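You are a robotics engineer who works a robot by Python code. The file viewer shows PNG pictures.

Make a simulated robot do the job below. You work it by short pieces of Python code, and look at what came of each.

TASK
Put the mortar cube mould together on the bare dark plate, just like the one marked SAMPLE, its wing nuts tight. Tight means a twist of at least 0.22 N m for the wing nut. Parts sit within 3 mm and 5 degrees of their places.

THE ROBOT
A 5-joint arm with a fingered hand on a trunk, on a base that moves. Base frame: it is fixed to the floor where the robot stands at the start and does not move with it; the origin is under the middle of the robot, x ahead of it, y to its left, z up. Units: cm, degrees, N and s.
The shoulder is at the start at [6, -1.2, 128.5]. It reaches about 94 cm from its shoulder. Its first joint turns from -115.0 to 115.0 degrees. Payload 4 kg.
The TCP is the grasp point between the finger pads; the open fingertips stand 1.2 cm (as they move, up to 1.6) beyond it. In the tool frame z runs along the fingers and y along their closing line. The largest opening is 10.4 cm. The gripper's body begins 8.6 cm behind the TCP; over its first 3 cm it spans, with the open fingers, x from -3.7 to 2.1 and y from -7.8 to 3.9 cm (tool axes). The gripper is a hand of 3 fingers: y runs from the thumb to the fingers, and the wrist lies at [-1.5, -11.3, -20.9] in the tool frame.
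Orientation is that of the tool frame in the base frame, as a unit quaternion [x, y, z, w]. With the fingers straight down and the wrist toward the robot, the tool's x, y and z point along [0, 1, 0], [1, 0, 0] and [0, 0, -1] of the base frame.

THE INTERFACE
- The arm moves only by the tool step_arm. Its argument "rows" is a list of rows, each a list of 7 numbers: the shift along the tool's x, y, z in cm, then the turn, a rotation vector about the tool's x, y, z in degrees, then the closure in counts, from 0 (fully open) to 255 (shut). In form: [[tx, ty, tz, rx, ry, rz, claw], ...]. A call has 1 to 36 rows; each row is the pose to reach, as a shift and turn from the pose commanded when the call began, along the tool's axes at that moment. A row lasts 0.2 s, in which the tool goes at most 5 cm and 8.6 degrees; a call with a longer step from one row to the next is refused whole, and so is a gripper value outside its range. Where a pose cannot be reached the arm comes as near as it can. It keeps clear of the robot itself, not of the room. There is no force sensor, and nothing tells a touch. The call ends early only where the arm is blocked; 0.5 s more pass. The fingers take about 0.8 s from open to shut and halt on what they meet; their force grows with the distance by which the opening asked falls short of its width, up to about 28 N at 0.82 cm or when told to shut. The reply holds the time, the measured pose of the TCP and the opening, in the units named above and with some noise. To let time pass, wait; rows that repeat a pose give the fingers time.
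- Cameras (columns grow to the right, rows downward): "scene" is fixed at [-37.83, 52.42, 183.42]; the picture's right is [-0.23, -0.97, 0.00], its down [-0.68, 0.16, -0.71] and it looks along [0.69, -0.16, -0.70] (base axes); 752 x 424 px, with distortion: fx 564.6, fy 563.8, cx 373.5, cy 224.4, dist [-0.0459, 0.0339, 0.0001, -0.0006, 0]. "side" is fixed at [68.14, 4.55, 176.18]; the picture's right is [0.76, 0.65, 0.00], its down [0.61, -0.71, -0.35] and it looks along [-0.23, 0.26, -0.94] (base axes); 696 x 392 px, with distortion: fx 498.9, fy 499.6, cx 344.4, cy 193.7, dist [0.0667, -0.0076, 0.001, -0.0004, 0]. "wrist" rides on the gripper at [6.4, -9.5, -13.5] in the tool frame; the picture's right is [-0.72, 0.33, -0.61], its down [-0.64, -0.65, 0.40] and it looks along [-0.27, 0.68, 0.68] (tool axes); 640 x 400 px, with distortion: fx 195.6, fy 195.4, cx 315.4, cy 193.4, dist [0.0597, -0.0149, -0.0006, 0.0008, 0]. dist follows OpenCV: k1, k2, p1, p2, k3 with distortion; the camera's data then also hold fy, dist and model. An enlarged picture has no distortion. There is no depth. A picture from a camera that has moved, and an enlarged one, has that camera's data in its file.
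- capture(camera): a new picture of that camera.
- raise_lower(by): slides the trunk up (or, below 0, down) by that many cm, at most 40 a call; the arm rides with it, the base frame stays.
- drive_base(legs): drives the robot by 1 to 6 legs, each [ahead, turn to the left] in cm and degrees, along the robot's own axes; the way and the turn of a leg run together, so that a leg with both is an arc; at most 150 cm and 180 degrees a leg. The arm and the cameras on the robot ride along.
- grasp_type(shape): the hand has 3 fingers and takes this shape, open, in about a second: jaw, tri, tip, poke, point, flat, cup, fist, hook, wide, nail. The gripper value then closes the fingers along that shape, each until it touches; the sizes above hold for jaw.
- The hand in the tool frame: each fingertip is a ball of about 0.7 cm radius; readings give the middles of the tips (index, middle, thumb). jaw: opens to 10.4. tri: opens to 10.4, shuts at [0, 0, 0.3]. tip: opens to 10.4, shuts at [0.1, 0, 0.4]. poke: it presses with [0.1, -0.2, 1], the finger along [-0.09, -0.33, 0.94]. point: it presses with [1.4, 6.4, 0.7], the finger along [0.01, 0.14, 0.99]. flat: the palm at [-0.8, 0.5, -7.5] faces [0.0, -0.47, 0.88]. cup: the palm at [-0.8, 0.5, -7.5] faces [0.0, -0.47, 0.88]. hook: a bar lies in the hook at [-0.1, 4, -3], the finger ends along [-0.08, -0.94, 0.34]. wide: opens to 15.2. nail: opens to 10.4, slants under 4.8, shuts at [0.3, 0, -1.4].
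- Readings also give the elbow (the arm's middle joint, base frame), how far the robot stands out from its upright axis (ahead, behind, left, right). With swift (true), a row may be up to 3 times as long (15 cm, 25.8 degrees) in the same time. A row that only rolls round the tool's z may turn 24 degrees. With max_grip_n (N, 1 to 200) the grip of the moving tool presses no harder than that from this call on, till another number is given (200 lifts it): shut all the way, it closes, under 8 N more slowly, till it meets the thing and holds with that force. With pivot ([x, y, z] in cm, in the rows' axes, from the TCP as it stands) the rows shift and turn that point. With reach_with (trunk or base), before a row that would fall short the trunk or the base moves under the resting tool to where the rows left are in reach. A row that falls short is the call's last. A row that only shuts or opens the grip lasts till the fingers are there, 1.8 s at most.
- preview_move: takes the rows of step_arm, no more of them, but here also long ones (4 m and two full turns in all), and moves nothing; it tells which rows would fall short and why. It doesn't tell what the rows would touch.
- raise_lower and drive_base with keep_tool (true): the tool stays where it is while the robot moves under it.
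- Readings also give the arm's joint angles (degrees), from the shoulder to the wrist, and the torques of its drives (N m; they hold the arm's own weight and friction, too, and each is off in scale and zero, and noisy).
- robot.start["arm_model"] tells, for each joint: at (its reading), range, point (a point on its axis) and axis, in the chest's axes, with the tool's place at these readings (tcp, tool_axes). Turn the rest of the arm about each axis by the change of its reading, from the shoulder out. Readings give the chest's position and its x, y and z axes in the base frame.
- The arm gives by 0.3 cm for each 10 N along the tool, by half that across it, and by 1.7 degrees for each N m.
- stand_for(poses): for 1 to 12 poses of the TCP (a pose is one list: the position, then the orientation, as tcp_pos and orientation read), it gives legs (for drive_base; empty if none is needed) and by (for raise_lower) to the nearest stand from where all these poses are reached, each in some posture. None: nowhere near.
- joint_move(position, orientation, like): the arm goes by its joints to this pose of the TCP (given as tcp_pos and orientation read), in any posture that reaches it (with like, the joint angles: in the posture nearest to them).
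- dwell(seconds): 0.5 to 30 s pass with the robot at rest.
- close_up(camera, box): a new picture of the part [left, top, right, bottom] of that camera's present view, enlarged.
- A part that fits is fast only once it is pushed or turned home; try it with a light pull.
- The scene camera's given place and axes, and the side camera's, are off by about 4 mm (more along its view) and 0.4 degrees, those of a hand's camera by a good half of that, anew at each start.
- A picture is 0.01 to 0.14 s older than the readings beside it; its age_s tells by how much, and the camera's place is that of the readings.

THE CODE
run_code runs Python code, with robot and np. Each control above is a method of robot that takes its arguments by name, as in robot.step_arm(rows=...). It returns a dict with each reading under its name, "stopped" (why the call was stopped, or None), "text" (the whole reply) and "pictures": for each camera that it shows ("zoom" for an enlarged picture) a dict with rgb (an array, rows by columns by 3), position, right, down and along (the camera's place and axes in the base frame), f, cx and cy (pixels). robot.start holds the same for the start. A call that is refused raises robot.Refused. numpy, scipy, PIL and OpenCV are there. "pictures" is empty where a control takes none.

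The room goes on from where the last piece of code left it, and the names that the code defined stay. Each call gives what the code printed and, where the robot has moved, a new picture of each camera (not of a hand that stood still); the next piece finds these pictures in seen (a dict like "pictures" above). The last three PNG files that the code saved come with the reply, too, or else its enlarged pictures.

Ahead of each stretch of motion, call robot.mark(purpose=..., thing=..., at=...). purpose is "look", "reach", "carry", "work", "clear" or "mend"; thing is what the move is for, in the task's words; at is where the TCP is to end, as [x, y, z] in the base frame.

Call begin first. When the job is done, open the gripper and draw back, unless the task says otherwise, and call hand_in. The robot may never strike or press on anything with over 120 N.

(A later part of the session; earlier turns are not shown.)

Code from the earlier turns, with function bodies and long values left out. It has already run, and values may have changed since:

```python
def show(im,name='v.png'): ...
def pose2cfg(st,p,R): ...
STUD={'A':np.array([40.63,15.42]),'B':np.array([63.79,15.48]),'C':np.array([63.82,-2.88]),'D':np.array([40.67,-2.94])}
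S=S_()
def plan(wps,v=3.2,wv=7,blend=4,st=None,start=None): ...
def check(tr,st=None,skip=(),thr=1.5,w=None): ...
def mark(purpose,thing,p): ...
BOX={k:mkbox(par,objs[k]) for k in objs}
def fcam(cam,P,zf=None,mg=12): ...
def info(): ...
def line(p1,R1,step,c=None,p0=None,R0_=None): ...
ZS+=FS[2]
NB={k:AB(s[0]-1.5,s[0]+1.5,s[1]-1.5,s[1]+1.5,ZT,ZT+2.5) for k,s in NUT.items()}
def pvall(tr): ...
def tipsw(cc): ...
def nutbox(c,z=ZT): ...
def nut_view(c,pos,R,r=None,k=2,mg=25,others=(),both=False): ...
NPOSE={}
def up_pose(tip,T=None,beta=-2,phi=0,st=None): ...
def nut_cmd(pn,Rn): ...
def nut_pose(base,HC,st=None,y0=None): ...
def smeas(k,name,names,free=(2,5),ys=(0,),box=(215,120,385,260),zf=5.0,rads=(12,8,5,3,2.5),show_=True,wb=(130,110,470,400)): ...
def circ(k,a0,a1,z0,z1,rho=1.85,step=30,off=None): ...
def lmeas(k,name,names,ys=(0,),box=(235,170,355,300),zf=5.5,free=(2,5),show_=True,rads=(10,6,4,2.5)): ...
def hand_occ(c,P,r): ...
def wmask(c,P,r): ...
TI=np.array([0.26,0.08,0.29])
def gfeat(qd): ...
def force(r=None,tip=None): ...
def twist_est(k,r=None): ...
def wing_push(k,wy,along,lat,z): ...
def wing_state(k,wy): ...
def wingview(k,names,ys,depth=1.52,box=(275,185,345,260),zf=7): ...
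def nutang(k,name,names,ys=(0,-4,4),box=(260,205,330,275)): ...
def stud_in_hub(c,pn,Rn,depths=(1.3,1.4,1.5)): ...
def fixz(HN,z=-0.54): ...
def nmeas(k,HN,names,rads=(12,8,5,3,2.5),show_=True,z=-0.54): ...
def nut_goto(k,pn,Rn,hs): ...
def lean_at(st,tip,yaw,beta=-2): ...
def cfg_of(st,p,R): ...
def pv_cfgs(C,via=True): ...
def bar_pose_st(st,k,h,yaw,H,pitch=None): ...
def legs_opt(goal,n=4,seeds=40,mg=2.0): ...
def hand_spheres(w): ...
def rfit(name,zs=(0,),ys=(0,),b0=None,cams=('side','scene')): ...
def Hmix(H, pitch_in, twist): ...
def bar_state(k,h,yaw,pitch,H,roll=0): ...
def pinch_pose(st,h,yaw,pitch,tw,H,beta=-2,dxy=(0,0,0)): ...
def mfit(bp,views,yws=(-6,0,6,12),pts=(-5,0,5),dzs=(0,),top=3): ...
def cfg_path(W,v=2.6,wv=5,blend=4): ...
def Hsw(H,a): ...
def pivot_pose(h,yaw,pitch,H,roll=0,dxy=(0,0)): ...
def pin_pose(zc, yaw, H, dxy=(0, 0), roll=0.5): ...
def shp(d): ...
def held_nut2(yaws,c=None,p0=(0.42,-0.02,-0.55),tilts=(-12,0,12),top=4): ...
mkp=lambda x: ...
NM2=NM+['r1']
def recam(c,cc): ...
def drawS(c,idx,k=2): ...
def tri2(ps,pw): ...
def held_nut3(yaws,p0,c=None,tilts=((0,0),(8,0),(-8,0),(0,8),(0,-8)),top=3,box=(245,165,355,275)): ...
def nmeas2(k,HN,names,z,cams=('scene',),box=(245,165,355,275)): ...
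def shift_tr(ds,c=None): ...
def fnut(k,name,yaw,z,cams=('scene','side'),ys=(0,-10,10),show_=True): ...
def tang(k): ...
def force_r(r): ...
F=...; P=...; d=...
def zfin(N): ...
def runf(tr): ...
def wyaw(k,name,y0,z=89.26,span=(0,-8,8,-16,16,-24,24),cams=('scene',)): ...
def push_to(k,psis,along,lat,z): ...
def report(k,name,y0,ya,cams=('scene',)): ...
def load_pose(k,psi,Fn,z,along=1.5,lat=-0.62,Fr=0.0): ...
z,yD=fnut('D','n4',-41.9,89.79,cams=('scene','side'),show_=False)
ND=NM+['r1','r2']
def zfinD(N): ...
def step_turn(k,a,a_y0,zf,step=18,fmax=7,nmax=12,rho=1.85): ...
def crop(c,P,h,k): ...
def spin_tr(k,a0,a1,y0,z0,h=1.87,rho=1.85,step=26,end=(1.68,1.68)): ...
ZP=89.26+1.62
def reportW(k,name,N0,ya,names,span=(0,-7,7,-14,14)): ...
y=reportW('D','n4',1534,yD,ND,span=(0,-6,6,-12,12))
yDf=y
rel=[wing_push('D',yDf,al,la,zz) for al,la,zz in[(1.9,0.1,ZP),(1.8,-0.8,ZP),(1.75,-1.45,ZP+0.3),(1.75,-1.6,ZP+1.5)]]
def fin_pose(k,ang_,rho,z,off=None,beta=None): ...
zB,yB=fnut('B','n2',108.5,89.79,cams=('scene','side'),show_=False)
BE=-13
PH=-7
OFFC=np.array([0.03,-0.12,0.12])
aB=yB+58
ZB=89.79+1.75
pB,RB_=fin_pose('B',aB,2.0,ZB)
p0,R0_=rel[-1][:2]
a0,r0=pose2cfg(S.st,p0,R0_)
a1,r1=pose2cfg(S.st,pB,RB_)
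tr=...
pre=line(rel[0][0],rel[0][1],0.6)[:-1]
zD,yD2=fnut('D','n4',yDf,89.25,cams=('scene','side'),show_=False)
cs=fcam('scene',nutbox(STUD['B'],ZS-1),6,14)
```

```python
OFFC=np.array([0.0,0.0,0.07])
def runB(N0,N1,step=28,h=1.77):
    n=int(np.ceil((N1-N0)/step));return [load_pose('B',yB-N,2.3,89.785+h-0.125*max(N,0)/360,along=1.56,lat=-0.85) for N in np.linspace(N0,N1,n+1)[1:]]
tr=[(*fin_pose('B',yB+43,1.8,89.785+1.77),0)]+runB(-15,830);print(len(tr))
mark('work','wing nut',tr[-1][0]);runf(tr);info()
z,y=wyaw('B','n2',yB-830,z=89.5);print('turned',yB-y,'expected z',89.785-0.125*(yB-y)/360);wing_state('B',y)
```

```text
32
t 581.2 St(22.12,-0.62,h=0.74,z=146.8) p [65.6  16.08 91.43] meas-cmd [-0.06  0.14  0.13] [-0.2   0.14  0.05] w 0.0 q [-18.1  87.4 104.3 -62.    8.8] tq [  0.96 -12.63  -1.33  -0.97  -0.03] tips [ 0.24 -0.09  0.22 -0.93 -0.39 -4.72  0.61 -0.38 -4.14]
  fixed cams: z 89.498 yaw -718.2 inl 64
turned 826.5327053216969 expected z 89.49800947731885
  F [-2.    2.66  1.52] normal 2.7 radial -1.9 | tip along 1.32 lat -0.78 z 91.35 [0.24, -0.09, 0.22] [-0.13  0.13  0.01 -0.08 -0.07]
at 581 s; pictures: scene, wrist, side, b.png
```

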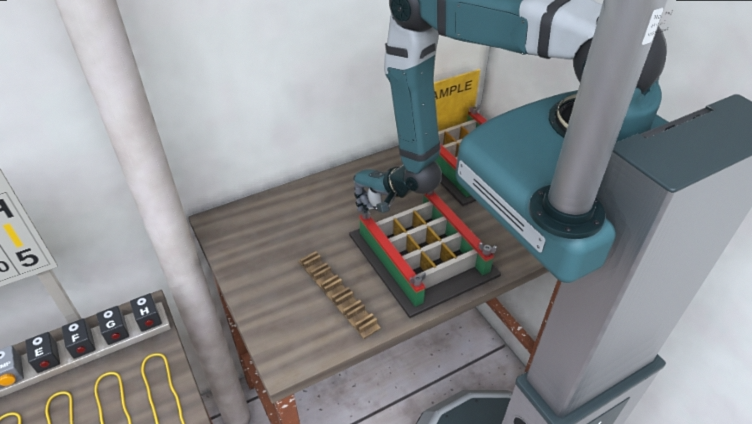

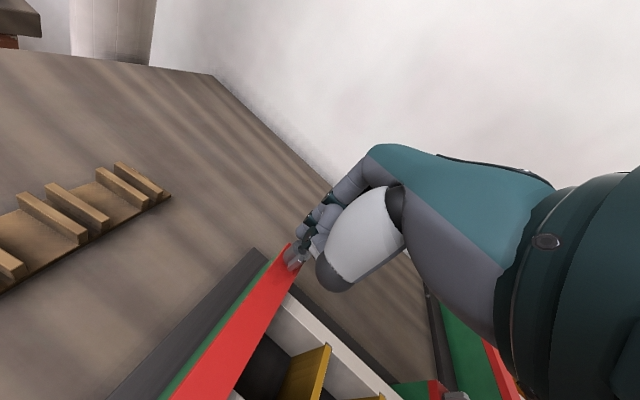

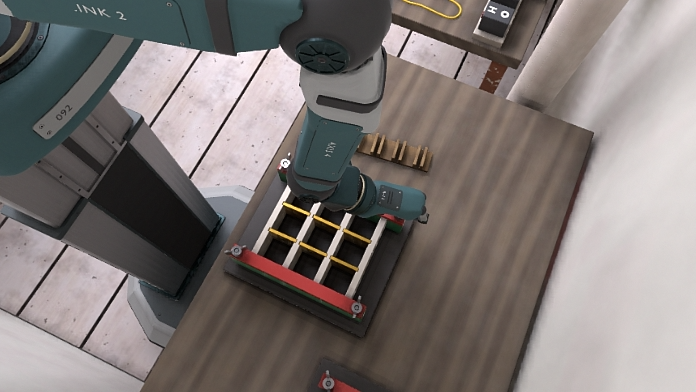

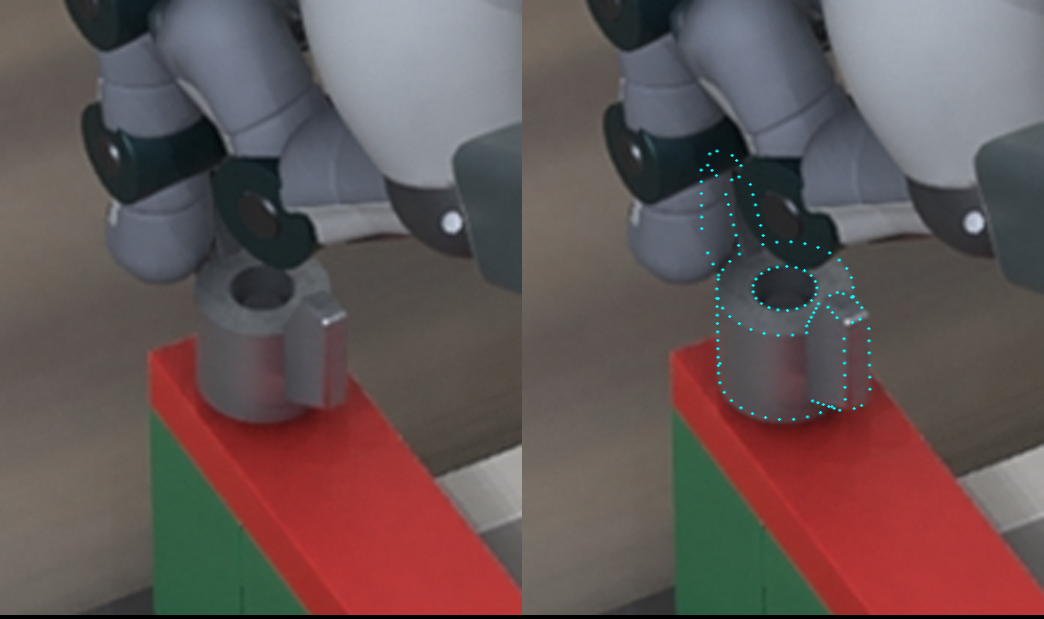

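```python
ZPB=89.26+1.7
tr=runB(830,1445)+[load_pose('B',yB-N,F,ZPB,along=al,lat=-0.75) for N,F,al in[(1464,3.2,1.48),(1480,4.5,1.42),(1492,6,1.4)]];print(len(tr))
runf(tr);info()
def reportS(k,name,N0,ya,cams=('scene',)):
    z,y=wyaw(k,name,ya-N0,z=89.27,cams=cams);F,P=force();d=P[:2]-STUD[k];print('  turned %.0f, twist from the drives %.2f N m'%(ya-y,(d[0]*F[1]-d[1]*F[0])/100),'expected z %.3f'%(89.785-0.125*(ya-y)/360));wing_state(k,y);return y
y=reportS('B','n2',1488,yB)
y_=reportW('B','n2',yB-y,yB,NM2,span=(0,-5,5))
```

```text
25
t 587.0 St(22.12,-0.62,h=0.74,z=146.8) p [64.8  16.95 91.12] meas-cmd [-0.24  0.11  0.03] [-0.09  0.25  0.18] w 0.0 q [-19.4  88.1 104.6 -62.9   8.8] tq [  1.42 -14.57  -3.71  -1.84  -0.02] tips [ 0.45 -0.73 -0.06 -0.93 -0.39 -4.72  0.61 -0.38 -4.14]
  fixed cams: z 89.222 yaw -1363.7 inl 45
  turned 1472, twist from the drives 0.11 N m expected z 89.274
  F [-6.94  1.8   2.24] normal 7.2 radial 0.1 | tip along 1.52 lat -0.78 z 91.10 [0.45, -0.73, -0.06] [-0.17  0.45 -0.01 -0.2  -0.08]
  sloc inl 153 drot 0.53 dpos 0.18 tcp-cmd [-0.6  -0.04  0.33]
  nut [64.14 15.72 89.35] [75.88  0.    0.  ] sd [0.04 0.01 0.05 1.02] n [21] inl 24
  nut depth 1.31 yaw 75.9 | index: ang 116 rho 1.60 h 2.11
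  turned 1472, twist from the drives 0.09 N m
  F [-6.94  1.8   2.24] normal 7.2 radial 0.1 | tip along 1.51 lat -0.79 z 91.10 [0.45, -0.73, -0.06] [-0.17  0.45 -0.01 -0.2  -0.08]
at 588 s; pictures: scene, wrist, side, b.png, v.png
```

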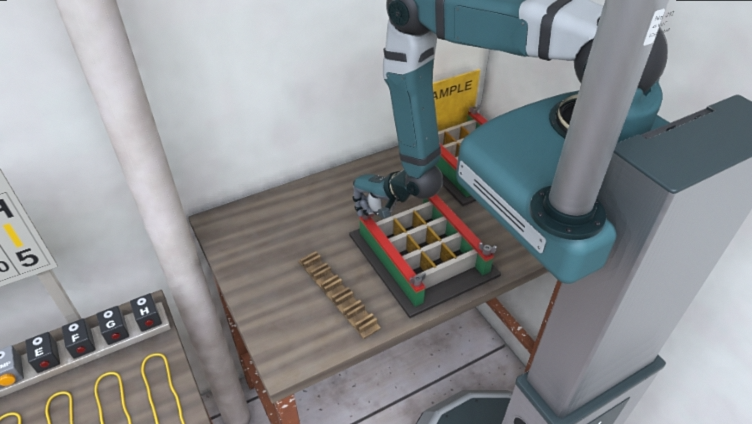

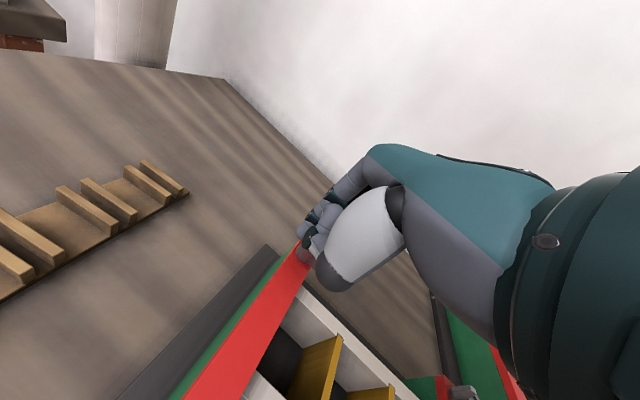

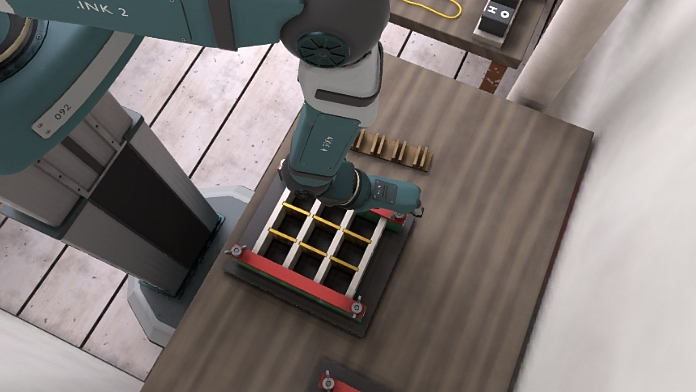

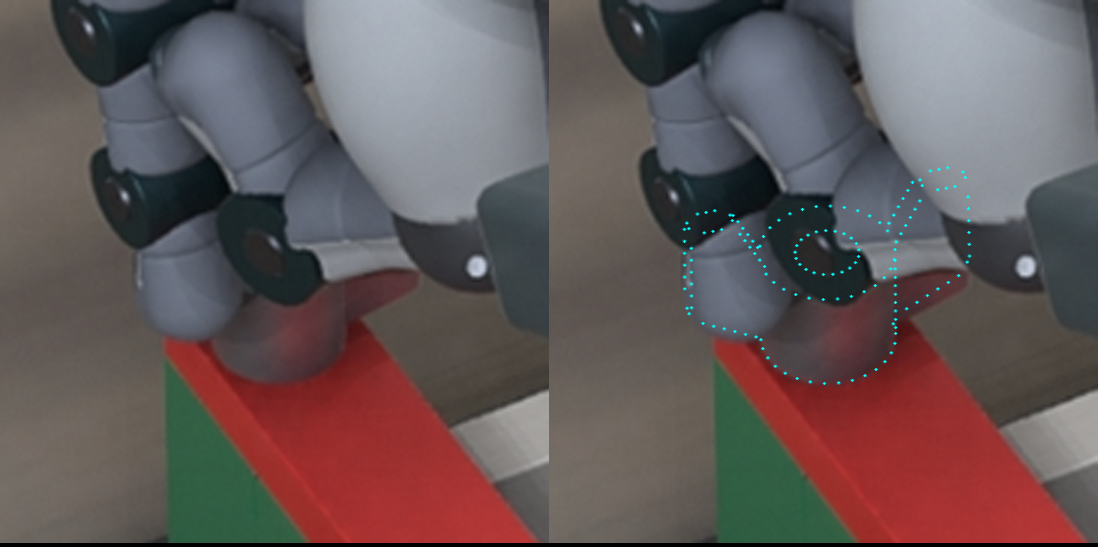

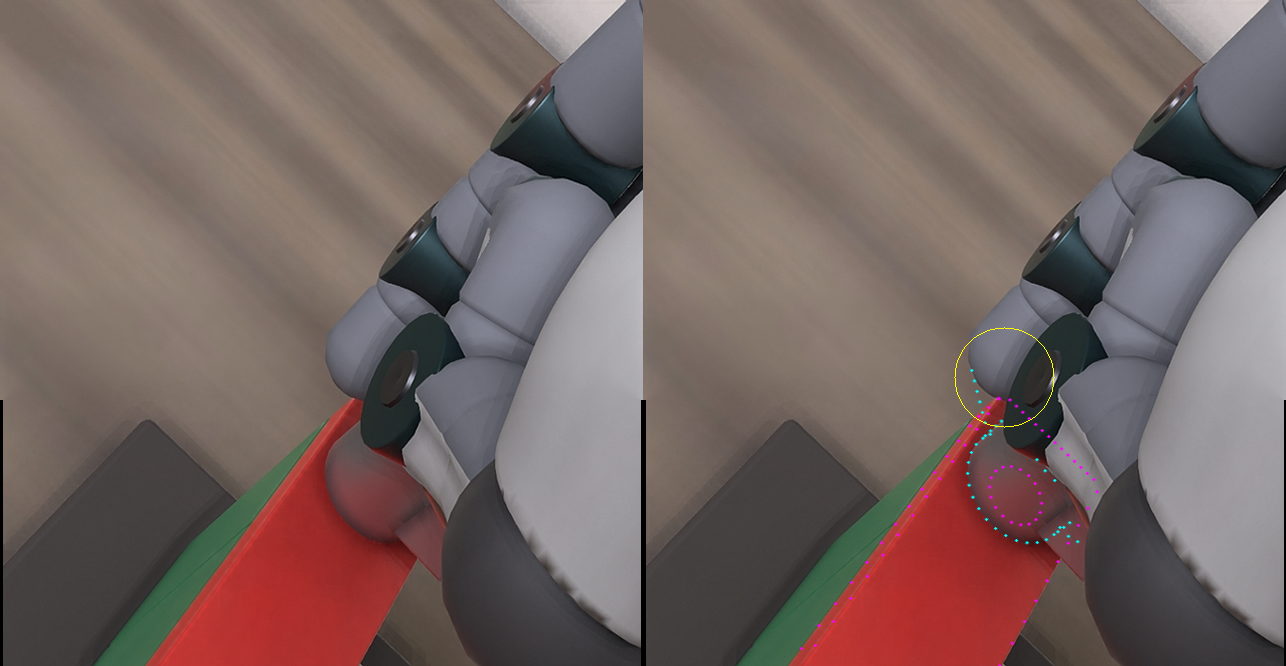

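```python
tr=[load_pose('B',yB-N,F,ZPB-dz,along=al,lat=-0.68) for N,F,al,dz in[(1502,7.5,1.38,0),(1512,10,1.36,0.02),(1522,13,1.35,0.05)]]
print([(t[0]-S.p).round(2) for t in tr]);runf(tr);info()
y=reportS('B','n2',1510,yB)
y_=reportW('B','n2',yB-y,yB,NM2,span=(0,-5,5))
```

```text
[array([ 0.32, -0.16,  0.  ]), array([ 0.56, -0.35, -0.02]), array([ 0.67, -0.6 , -0.05])]
t 588.8 St(22.12,-0.62,h=0.74,z=146.8) p [65.48 16.35 91.07] meas-cmd [-0.2   0.38  0.2 ] [-0.28 -0.11  0.53] w 0.0 q [-18.6  88.2 103.9 -62.6   8.6] tq [  7.19 -12.36  -1.54  -0.52  -0.83] tips [ 0.24 -0.51 -0.01 -0.93 -0.39 -4.72  0.61 -0.38 -4.14]
  fixed cams: z 89.276 yaw -1413.5 inl 48
  turned 1522, twist from the drives 0.19 N m expected z 89.257
  F [-8.43 15.72  5.64] normal 17.8 radial -0.5 | tip along 1.05 lat -0.80 z 91.19 [0.24, -0.51, -0.01] [-0.58 -0.62  0.16  0.03 -0.29]
  sloc inl 161 drot 0.55 dpos 0.13 tcp-cmd [-0.48  0.35  0.33]
  nut [64.13 15.72 89.37] [28.89  0.    0.  ] sd [0.04 0.01 0.04 0.41] n [40] inl 33
  nut depth 1.29 yaw 28.9 | index: ang 72 rho 1.15 h 2.00
  turned 1519, twist from the drives 0.15 N m
  F [-8.43 15.72  5.64] normal 17.8 radial 0.2 | tip along 1.08 lat -0.76 z 91.19 [0.24, -0.51, -0.01] [-0.58 -0.62  0.16  0.03 -0.29]
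at 589 s; pictures: scene, wrist, side, b.png, v.png
```

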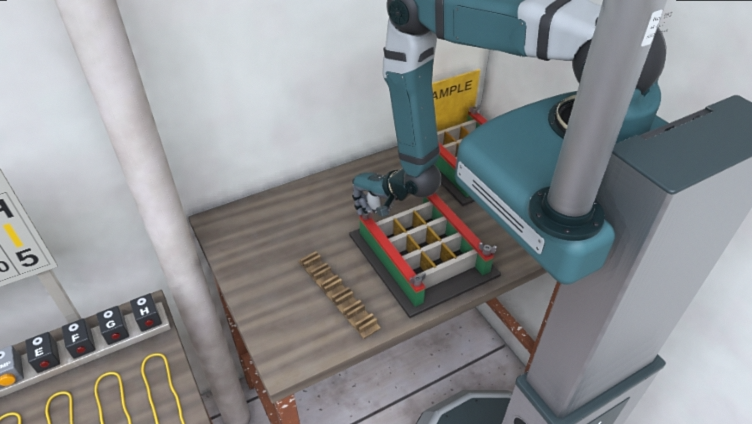

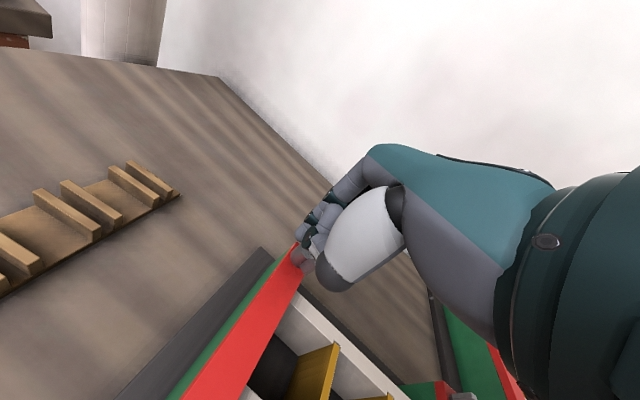

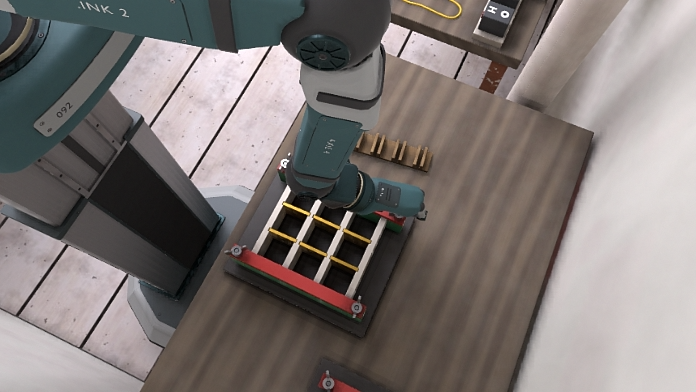

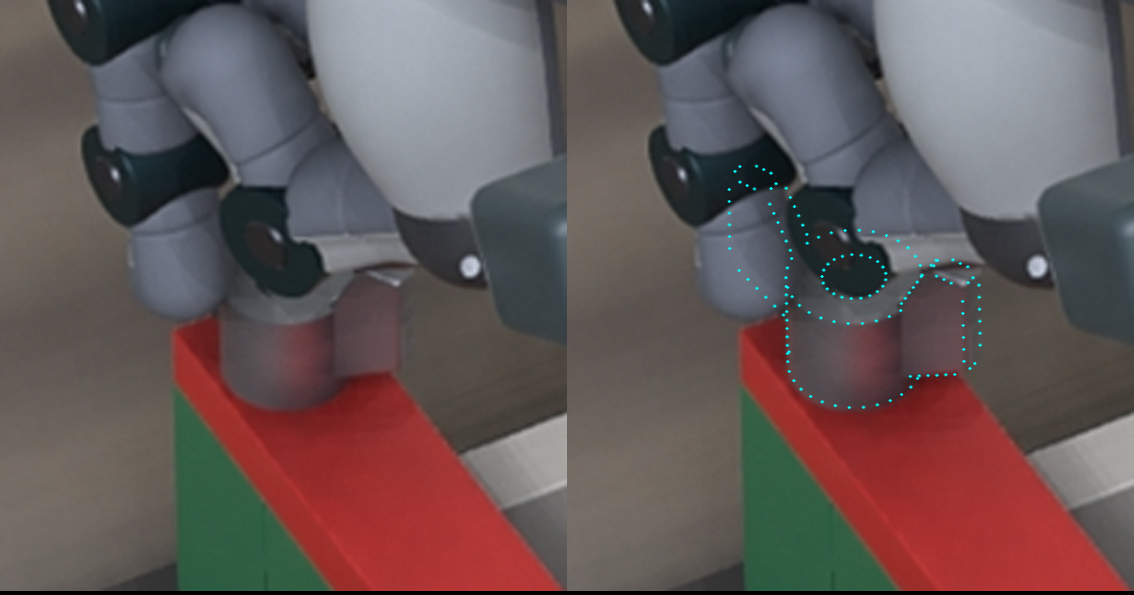

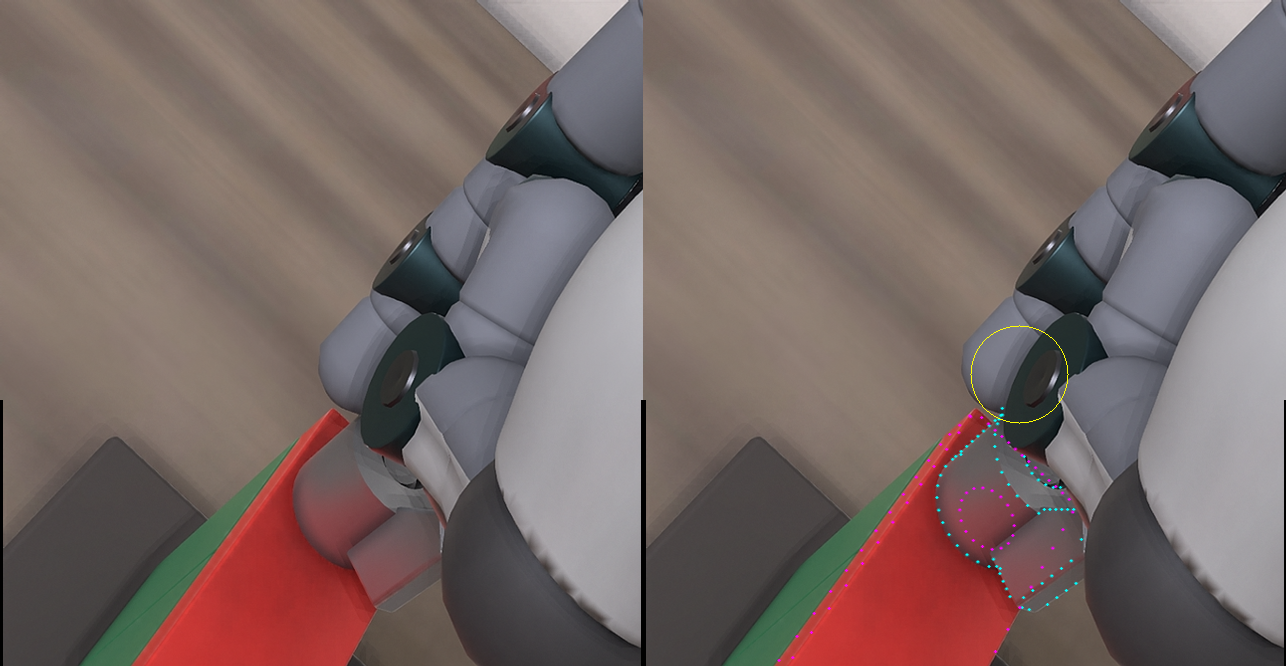

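```python
ZQ=89.26+1.52
tr=[wing_push('B',yB-N,al,la,z) for N,al,la,z in[(1521,1.6,-0.8,ZPB-0.05),(1521,1.55,-1.2,ZPB-0.1),(1521,1.45,-1.2,ZQ),(1521,1.45,-0.8,ZQ),(1523,1.45,-0.45,ZQ),(1529,1.45,-0.22,ZQ)]]
print([(t[0]-S.p).round(2) for t in tr]);runf(tr);info()
y=reportS('B','n2',1528,yB)
y_=reportW('B','n2',yB-y,yB,NM2,span=(0,-5,5))
```

```text
[array([-0.35,  0.44,  0.  ]), array([-0.57,  0.77, -0.05]), array([-0.66,  0.73, -0.13]), array([-0.48,  0.37, -0.13]), array([-0.29,  0.02, -0.13]), array([-0.11, -0.32, -0.13])]
t 590.5 St(22.12,-0.62,h=0.74,z=146.8) p [65.37 16.03 90.94] meas-cmd [-0.14  0.46 -0.05] [-0.33  0.01  0.51] w 0.0 q [-18.3  88.7 103.3 -62.4   8.8] tq [  6.89 -12.17   0.21  -0.54  -0.72] tips [ 0.33 -0.33  0.21 -0.93 -0.39 -4.72  0.61 -0.38 -4.14]
  fixed cams: z 89.253 yaw -1419.2 inl 50
  turned 1527, twist from the drives 0.16 N m expected z 89.255
  F [-3.81 16.6   0.32] normal 16.9 radial 2.3 | tip along 1.09 lat -0.79 z 90.65 [0.33, -0.33, 0.21] [-0.47 -0.55  0.14  0.04 -0.24]
  sloc inl 150 drot 0.58 dpos 0.22 tcp-cmd [-0.24  0.5   0.17]
  nut [63.9  15.75 89.61] [19.99  0.    0.  ] sd [0.04 0.01 0.05 0.39] n [43] inl 37
  nut depth 1.05 yaw 20.0 | index: ang 49 rho 1.39 h 1.31
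  turned 1528, twist from the drives 0.19 N m
  F [-3.81 16.6   0.32] normal 16.9 radial 2.1 | tip along 1.07 lat -0.80 z 90.65 [0.33, -0.33, 0.21] [-0.47 -0.55  0.14  0.04 -0.24]
at 591 s; pictures: scene, wrist, side, b.png, v.png
```

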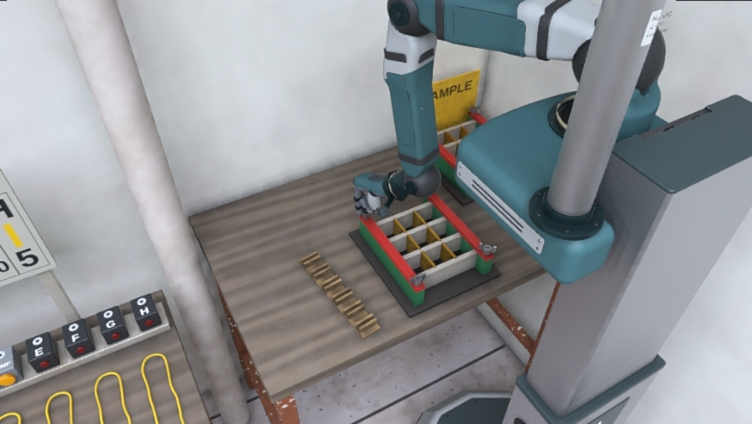

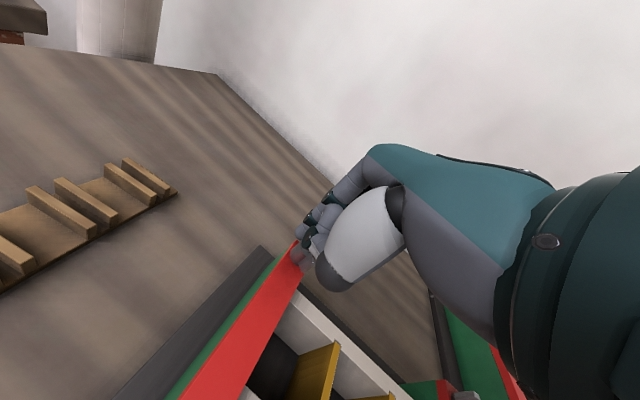

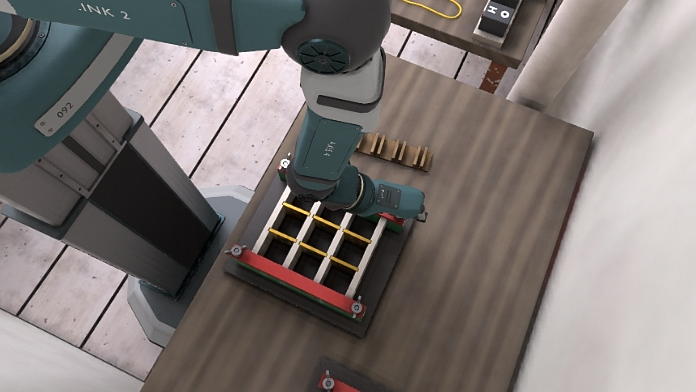

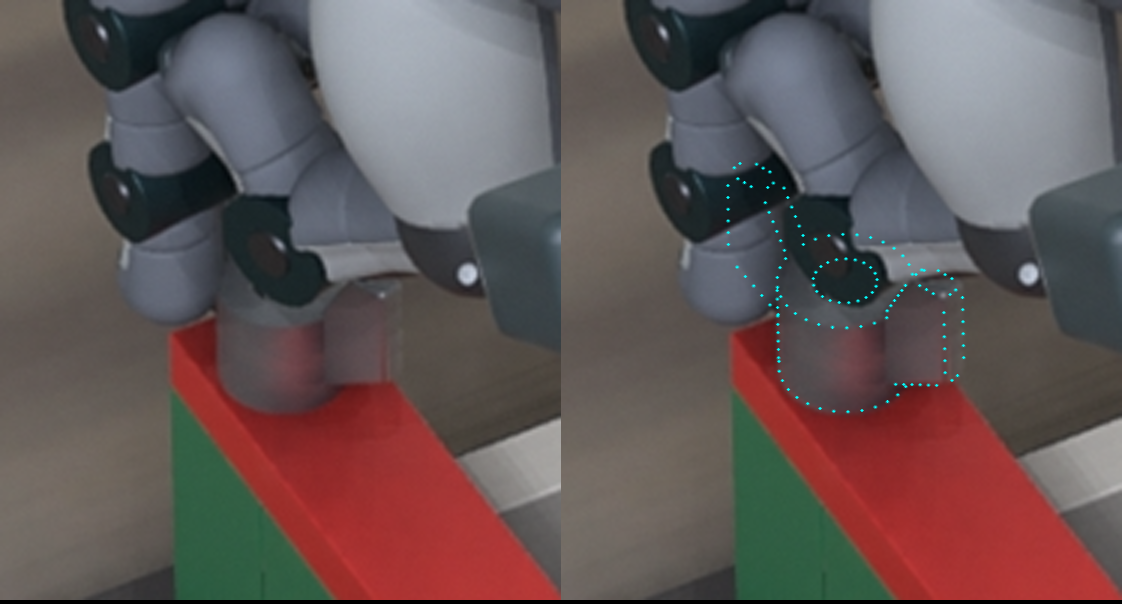

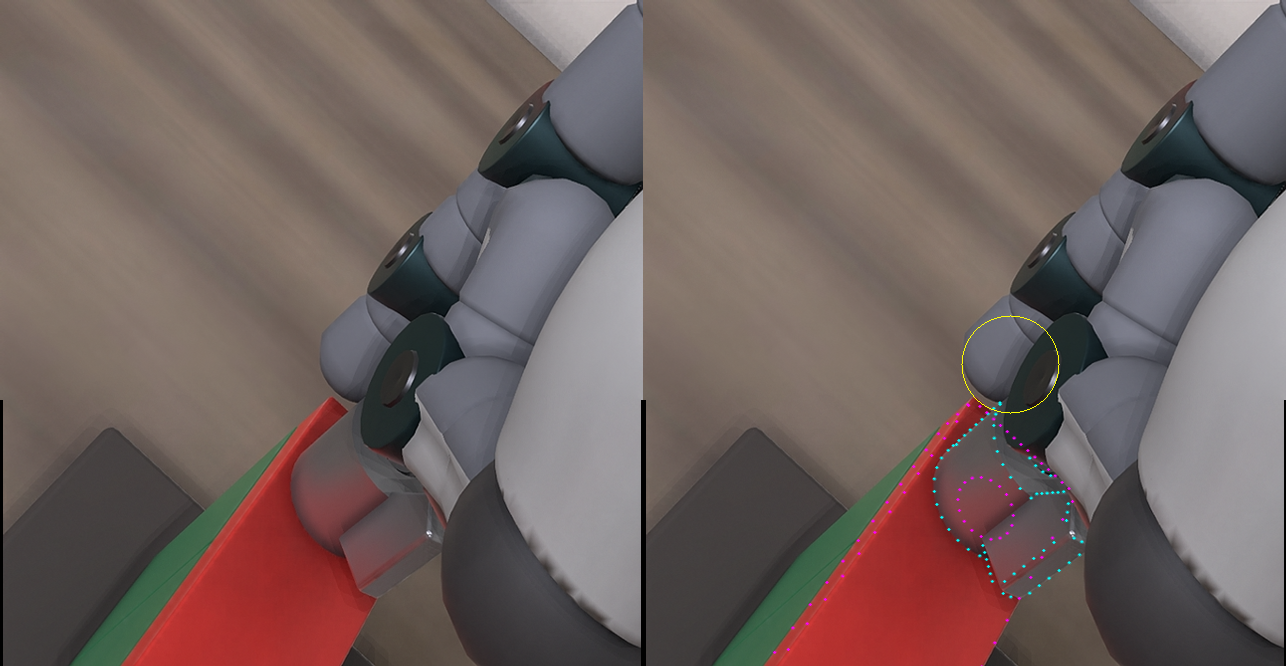

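```python
tr=[wing_push('B',yB-N,al,la,z) for N,al,la,z in[(1535,1.45,-0.12,ZQ),(1541,1.45,-0.03,ZQ)]]
print([(t[0]-S.p).round(2) for t in tr]);runf(tr);info()
y=reportS('B','n2',1538,yB)
y_=reportW('B','n2',yB-y,yB,NM2,span=(0,-5,5));print(force.d)
```

```text
[array([ 0.09, -0.24,  0.  ]), array([ 0.14, -0.47,  0.  ])]
t 591.4 St(22.12,-0.62,h=0.74,z=146.8) p [65.5  15.56 90.94] meas-cmd [-0.07  0.65  0.01] [-0.19 -0.01  0.45] w 0.0 q [-17.8  88.6 103.4 -62.3   8.9] tq [ 10.9  -11.85  -0.43  -0.75  -1.23] tips [ 0.3  -0.27  0.24 -0.93 -0.39 -4.72  0.61 -0.38 -4.14]
  fixed cams: z 89.234 yaw -1442.5 inl 49
  turned 1551, twist from the drives 0.32 N m expected z 89.247
  F [-8.19 24.87  2.22] normal 24.5 radial -9.3 | tip along 0.97 lat -0.87 z 90.69 [0.3, -0.27, 0.24] [-0.8  -0.16  0.16 -0.18 -0.42]
  sloc inl 157 drot 0.59 dpos 0.26 tcp-cmd [-0.23  0.64  0.2 ]
  nut [63.9  15.75 89.62] [-1.72  0.    0.  ] sd [0.04 0.01 0.04 0.22] n [48] inl 43
  nut depth 1.04 yaw -1.7 | index: ang 32 rho 1.35 h 1.31
  turned 1550, twist from the drives 0.34 N m
  F [-8.19 24.87  2.22] normal 24.6 radial -8.9 | tip along 0.98 lat -0.86 z 90.69 [0.3, -0.27, 0.24] [-0.8  -0.16  0.16 -0.18 -0.42]
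[11.3   0.94  0.5   0.2  -1.39]
at 592 s; pictures: scene, wrist, side, b.png, v.png
```

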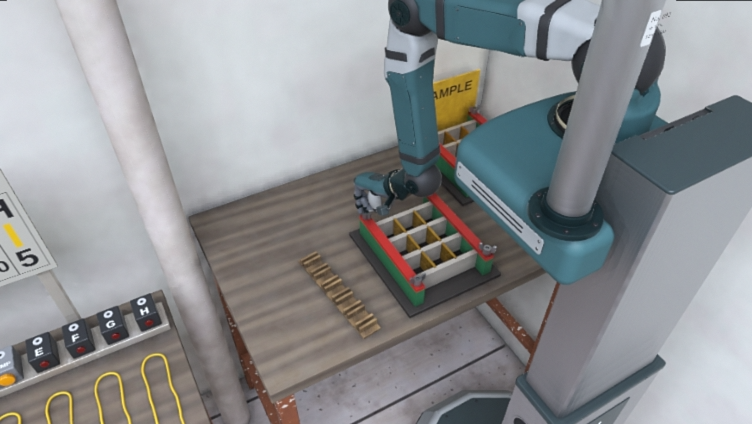

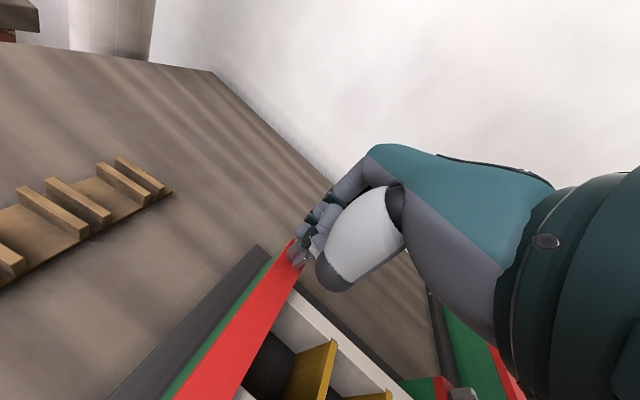

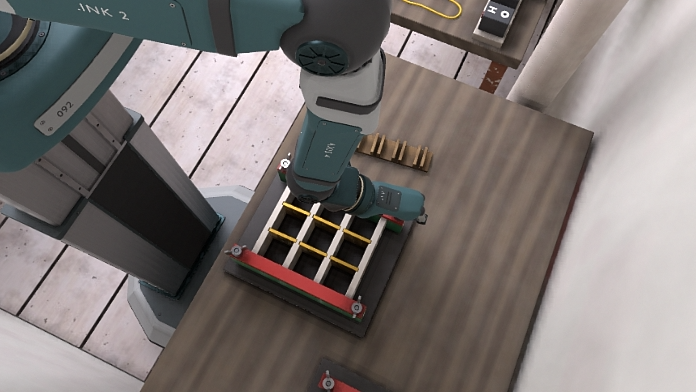

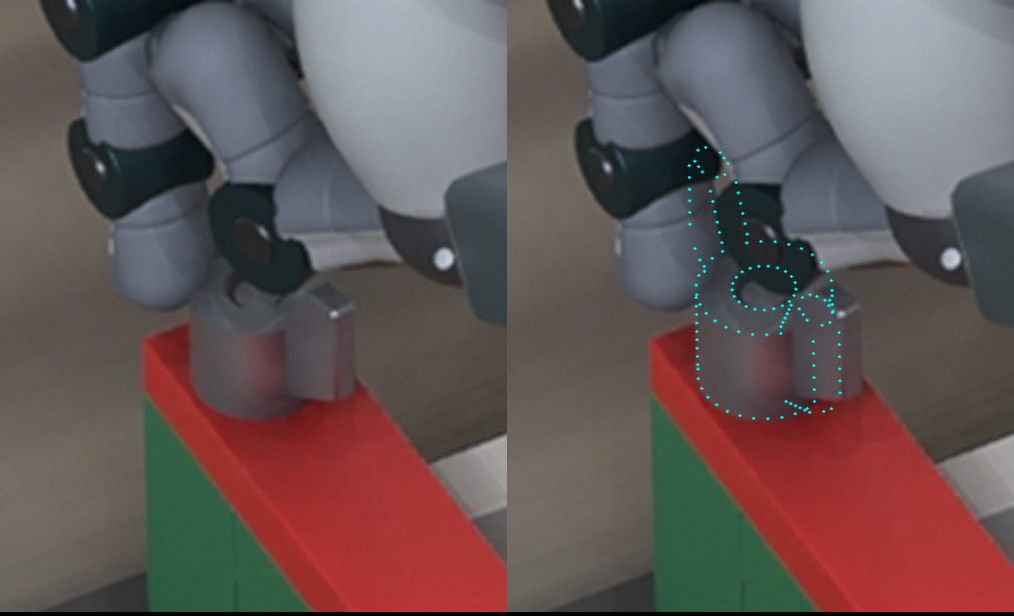

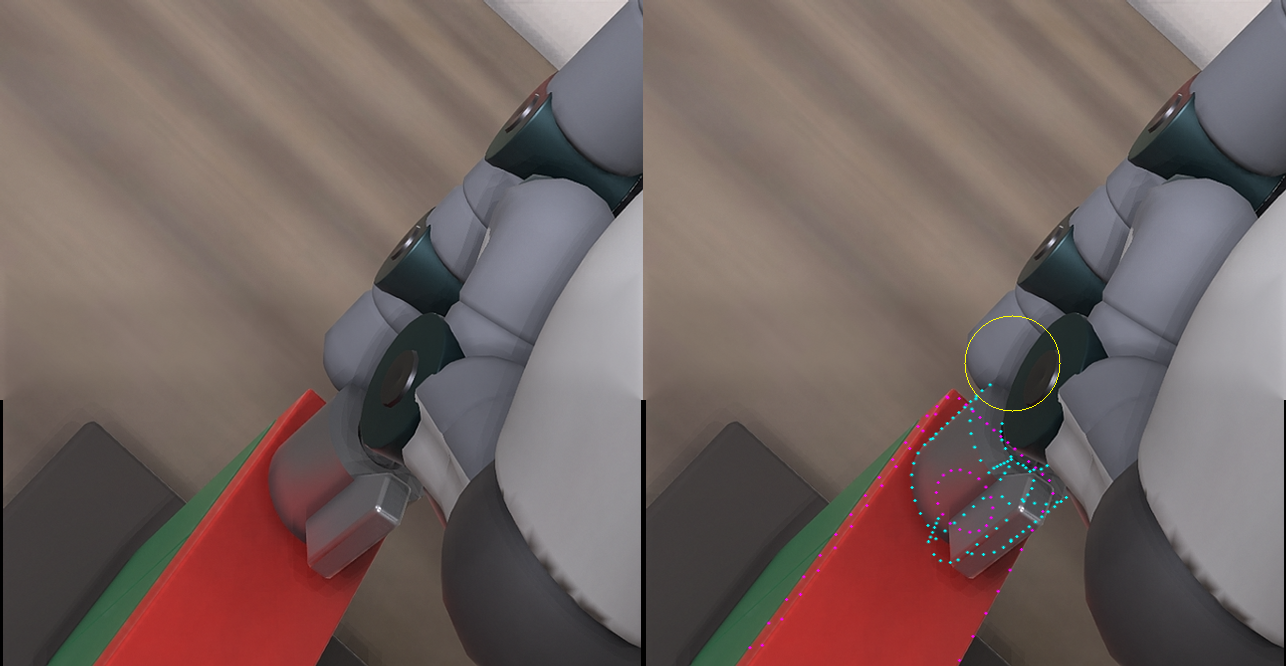

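```python
print(fnut('B','n2',yB-1539+1440,89.25,cams=('scene','side'),ys=(0,-3,3,6)))
wing_state('B',9)
for cm in ('scene',):
    x=fcam(cm,nutbox(STUD['B'],ZS-1.4),6,14)
    print(type(x), x.keys() if hasattr(x,'keys') else '')
```

```text
fixed cams: z 89.216 yaw 12.1 inl 62
(np.float64(89.21571494286512), np.float64(12.070296517145692))
  F [-8.19 24.87  2.22] normal 25.8 radial -4.2 | tip along 1.13 lat -0.66 z 90.69 [0.3, -0.27, 0.24] [-0.8  -0.16  0.16 -0.18 -0.42]
<class 'dict'> dict_keys(['C', 'R', 'f', 'cx', 'cy', 'fy', 'dist', 'rgb', 'wrist', 'g'])
at 592 s; pictures: b.png
```

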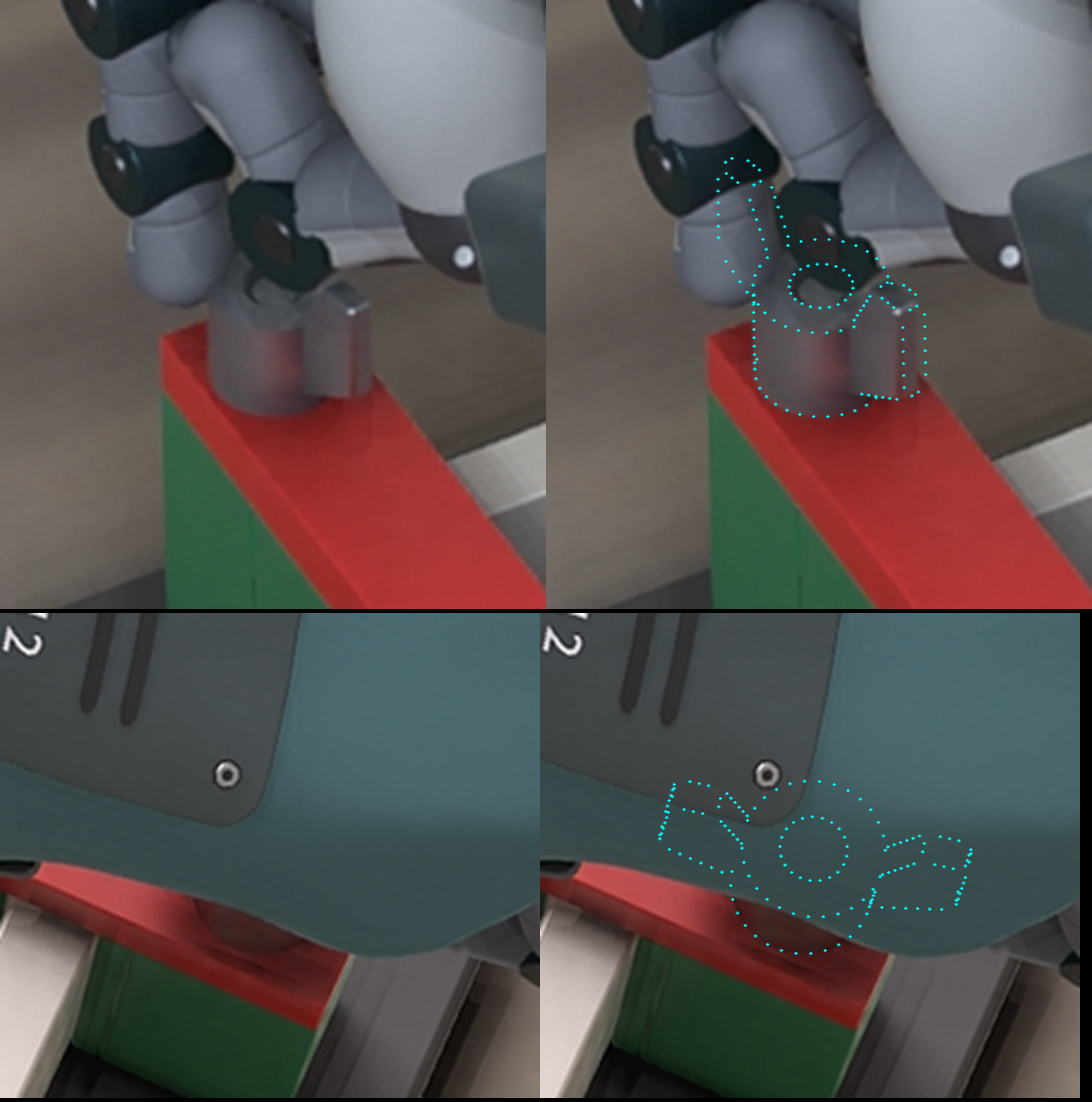

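```python
tr=plan([wing_push('B',yB-1541,1.45,0.16,ZQ)],v=0.1)
print(len(tr));runf(tr);info();wing_state('B',10)
print(fnut('B','n2',10,89.25,cams=('scene',),ys=(0,-2,2)))
F,P=force();d=P[:2]-STUD['B'];print('twist',(d[0]*F[1]-d[1]*F[0])/100)
```

```text
Traceback (most recent call last):
  File "code341", line 1, in <module>
    tr=plan([wing_push('B',yB-1541,1.45,0.16,ZQ)],v=0.1)
  File "code16", line 73, in plan
    for p,al,ro,c in wps: W.append([*p,al,ro,W[-1][5] if c is None else c])
        ^^^^^^^^^
ValueError: not enough values to unpack (expected 4, got 3)
at 592 s; pictures: none, as the robot has not moved
```

```python
tr=[wing_push('B',yB-1541,1.45,la,ZQ) for la in (0.06,0.16)]
print([np.round(t[0]-S.p,2) for t in tr]);runf(tr);info();wing_state('B',10)
print(fnut('B','n2',10,89.25,cams=('scene',),ys=(0,-2,2)))
F,P=force();d=P[:2]-STUD['B'];print('twist',(d[0]*F[1]-d[1]*F[0])/100)
```

```text
[array([ 0.01, -0.09,  0.  ]), array([ 0.02, -0.19,  0.  ])]
t 592.5 St(22.12,-0.62,h=0.74,z=146.8) p [65.52 15.37 90.94] meas-cmd [-0.13  0.78 -0.05] [-0.25  0.08  0.53] w 0.0 q [-17.7  88.6 103.4 -62.3   8.9] tq [ 12.   -12.08   1.13  -0.58  -1.44] tips [ 0.3  -0.27  0.24 -0.93 -0.39 -4.72  0.61 -0.38 -4.14]
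  F [-5.71 28.95 -1.45] normal 29.5 radial -0.6 | tip along 1.09 lat -0.59 z 90.63 [0.3, -0.27, 0.24] [-1.02 -0.72  0.25 -0.07 -0.53]
  fixed cams: z 89.261 yaw 5.4 inl 53
(np.float64(89.26103716985514), np.float64(5.4125478024586755))
twist 0.3253329711009286
at 592 s; pictures: scene, wrist, side, b.png
```

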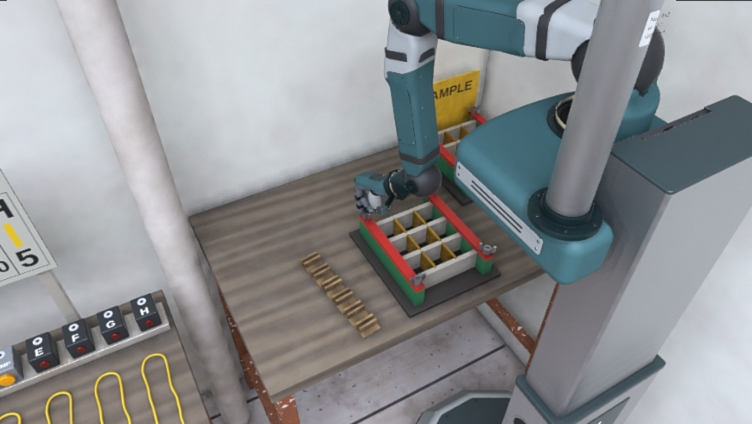

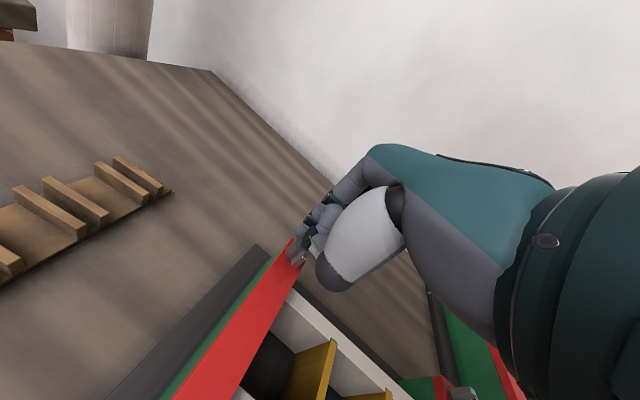

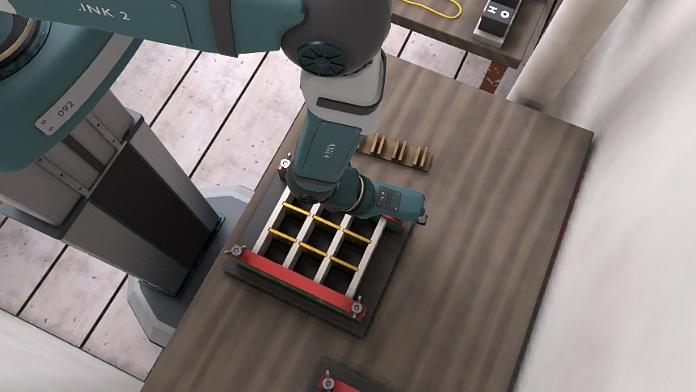

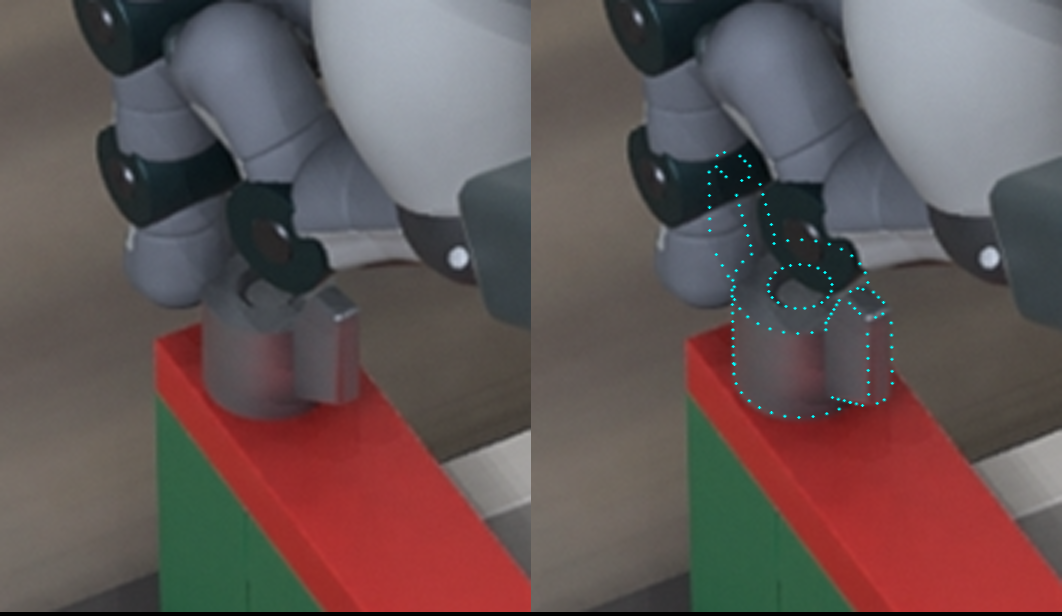

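```python
wy=6
e=[wing_push('B',wy,al,la,z) for al,la,z in [(1.5,-0.35,ZQ),(1.6,-0.9,ZQ),(1.75,-1.4,ZQ+0.3),(1.75,-1.65,ZQ+1.5)]]
pe,Re,_=e[-1];al,ro=pose2cfg(S.st,pe,Re);print(pe,al,ro)
pend=np.array([60,21,108.])
up=plan([(pe+[0,0.3,6],al,ro,None),(pend,al,ro,None)],v=2.6,start=[*pe,al,ro,0])
tr=e+up
print([np.round(t[0],1) for t in tr])
print(pvall(tr));check(up)
```

```text
[65.65 17.17 92.44] 50.43270920433317 8.854548237772661
[array([65.5, 15.9, 90.9]), array([65.6, 16.4, 90.9]), array([65.7, 16.9, 91.2]), array([65.6, 17.2, 92.4]), array([65.6, 17.2, 93.1]), array([65.6, 17.3, 94.9]), array([65.4, 17.5, 97.4]), array([64.7, 18. , 99.7]), array([ 63.6,  18.7, 101.9]), array([ 62.4,  19.5, 103.9]), array([ 61.2,  20.2, 106. ]), array([ 60.3,  20.8, 107.5]), array([ 60.,  21., 108.])]
every row is in reach
9 rows q [-26.  59. 106. -62.   9.] [-19.  85. 133. -61.   9.] OK {}
at 592 s; pictures: scene, wrist, side
```

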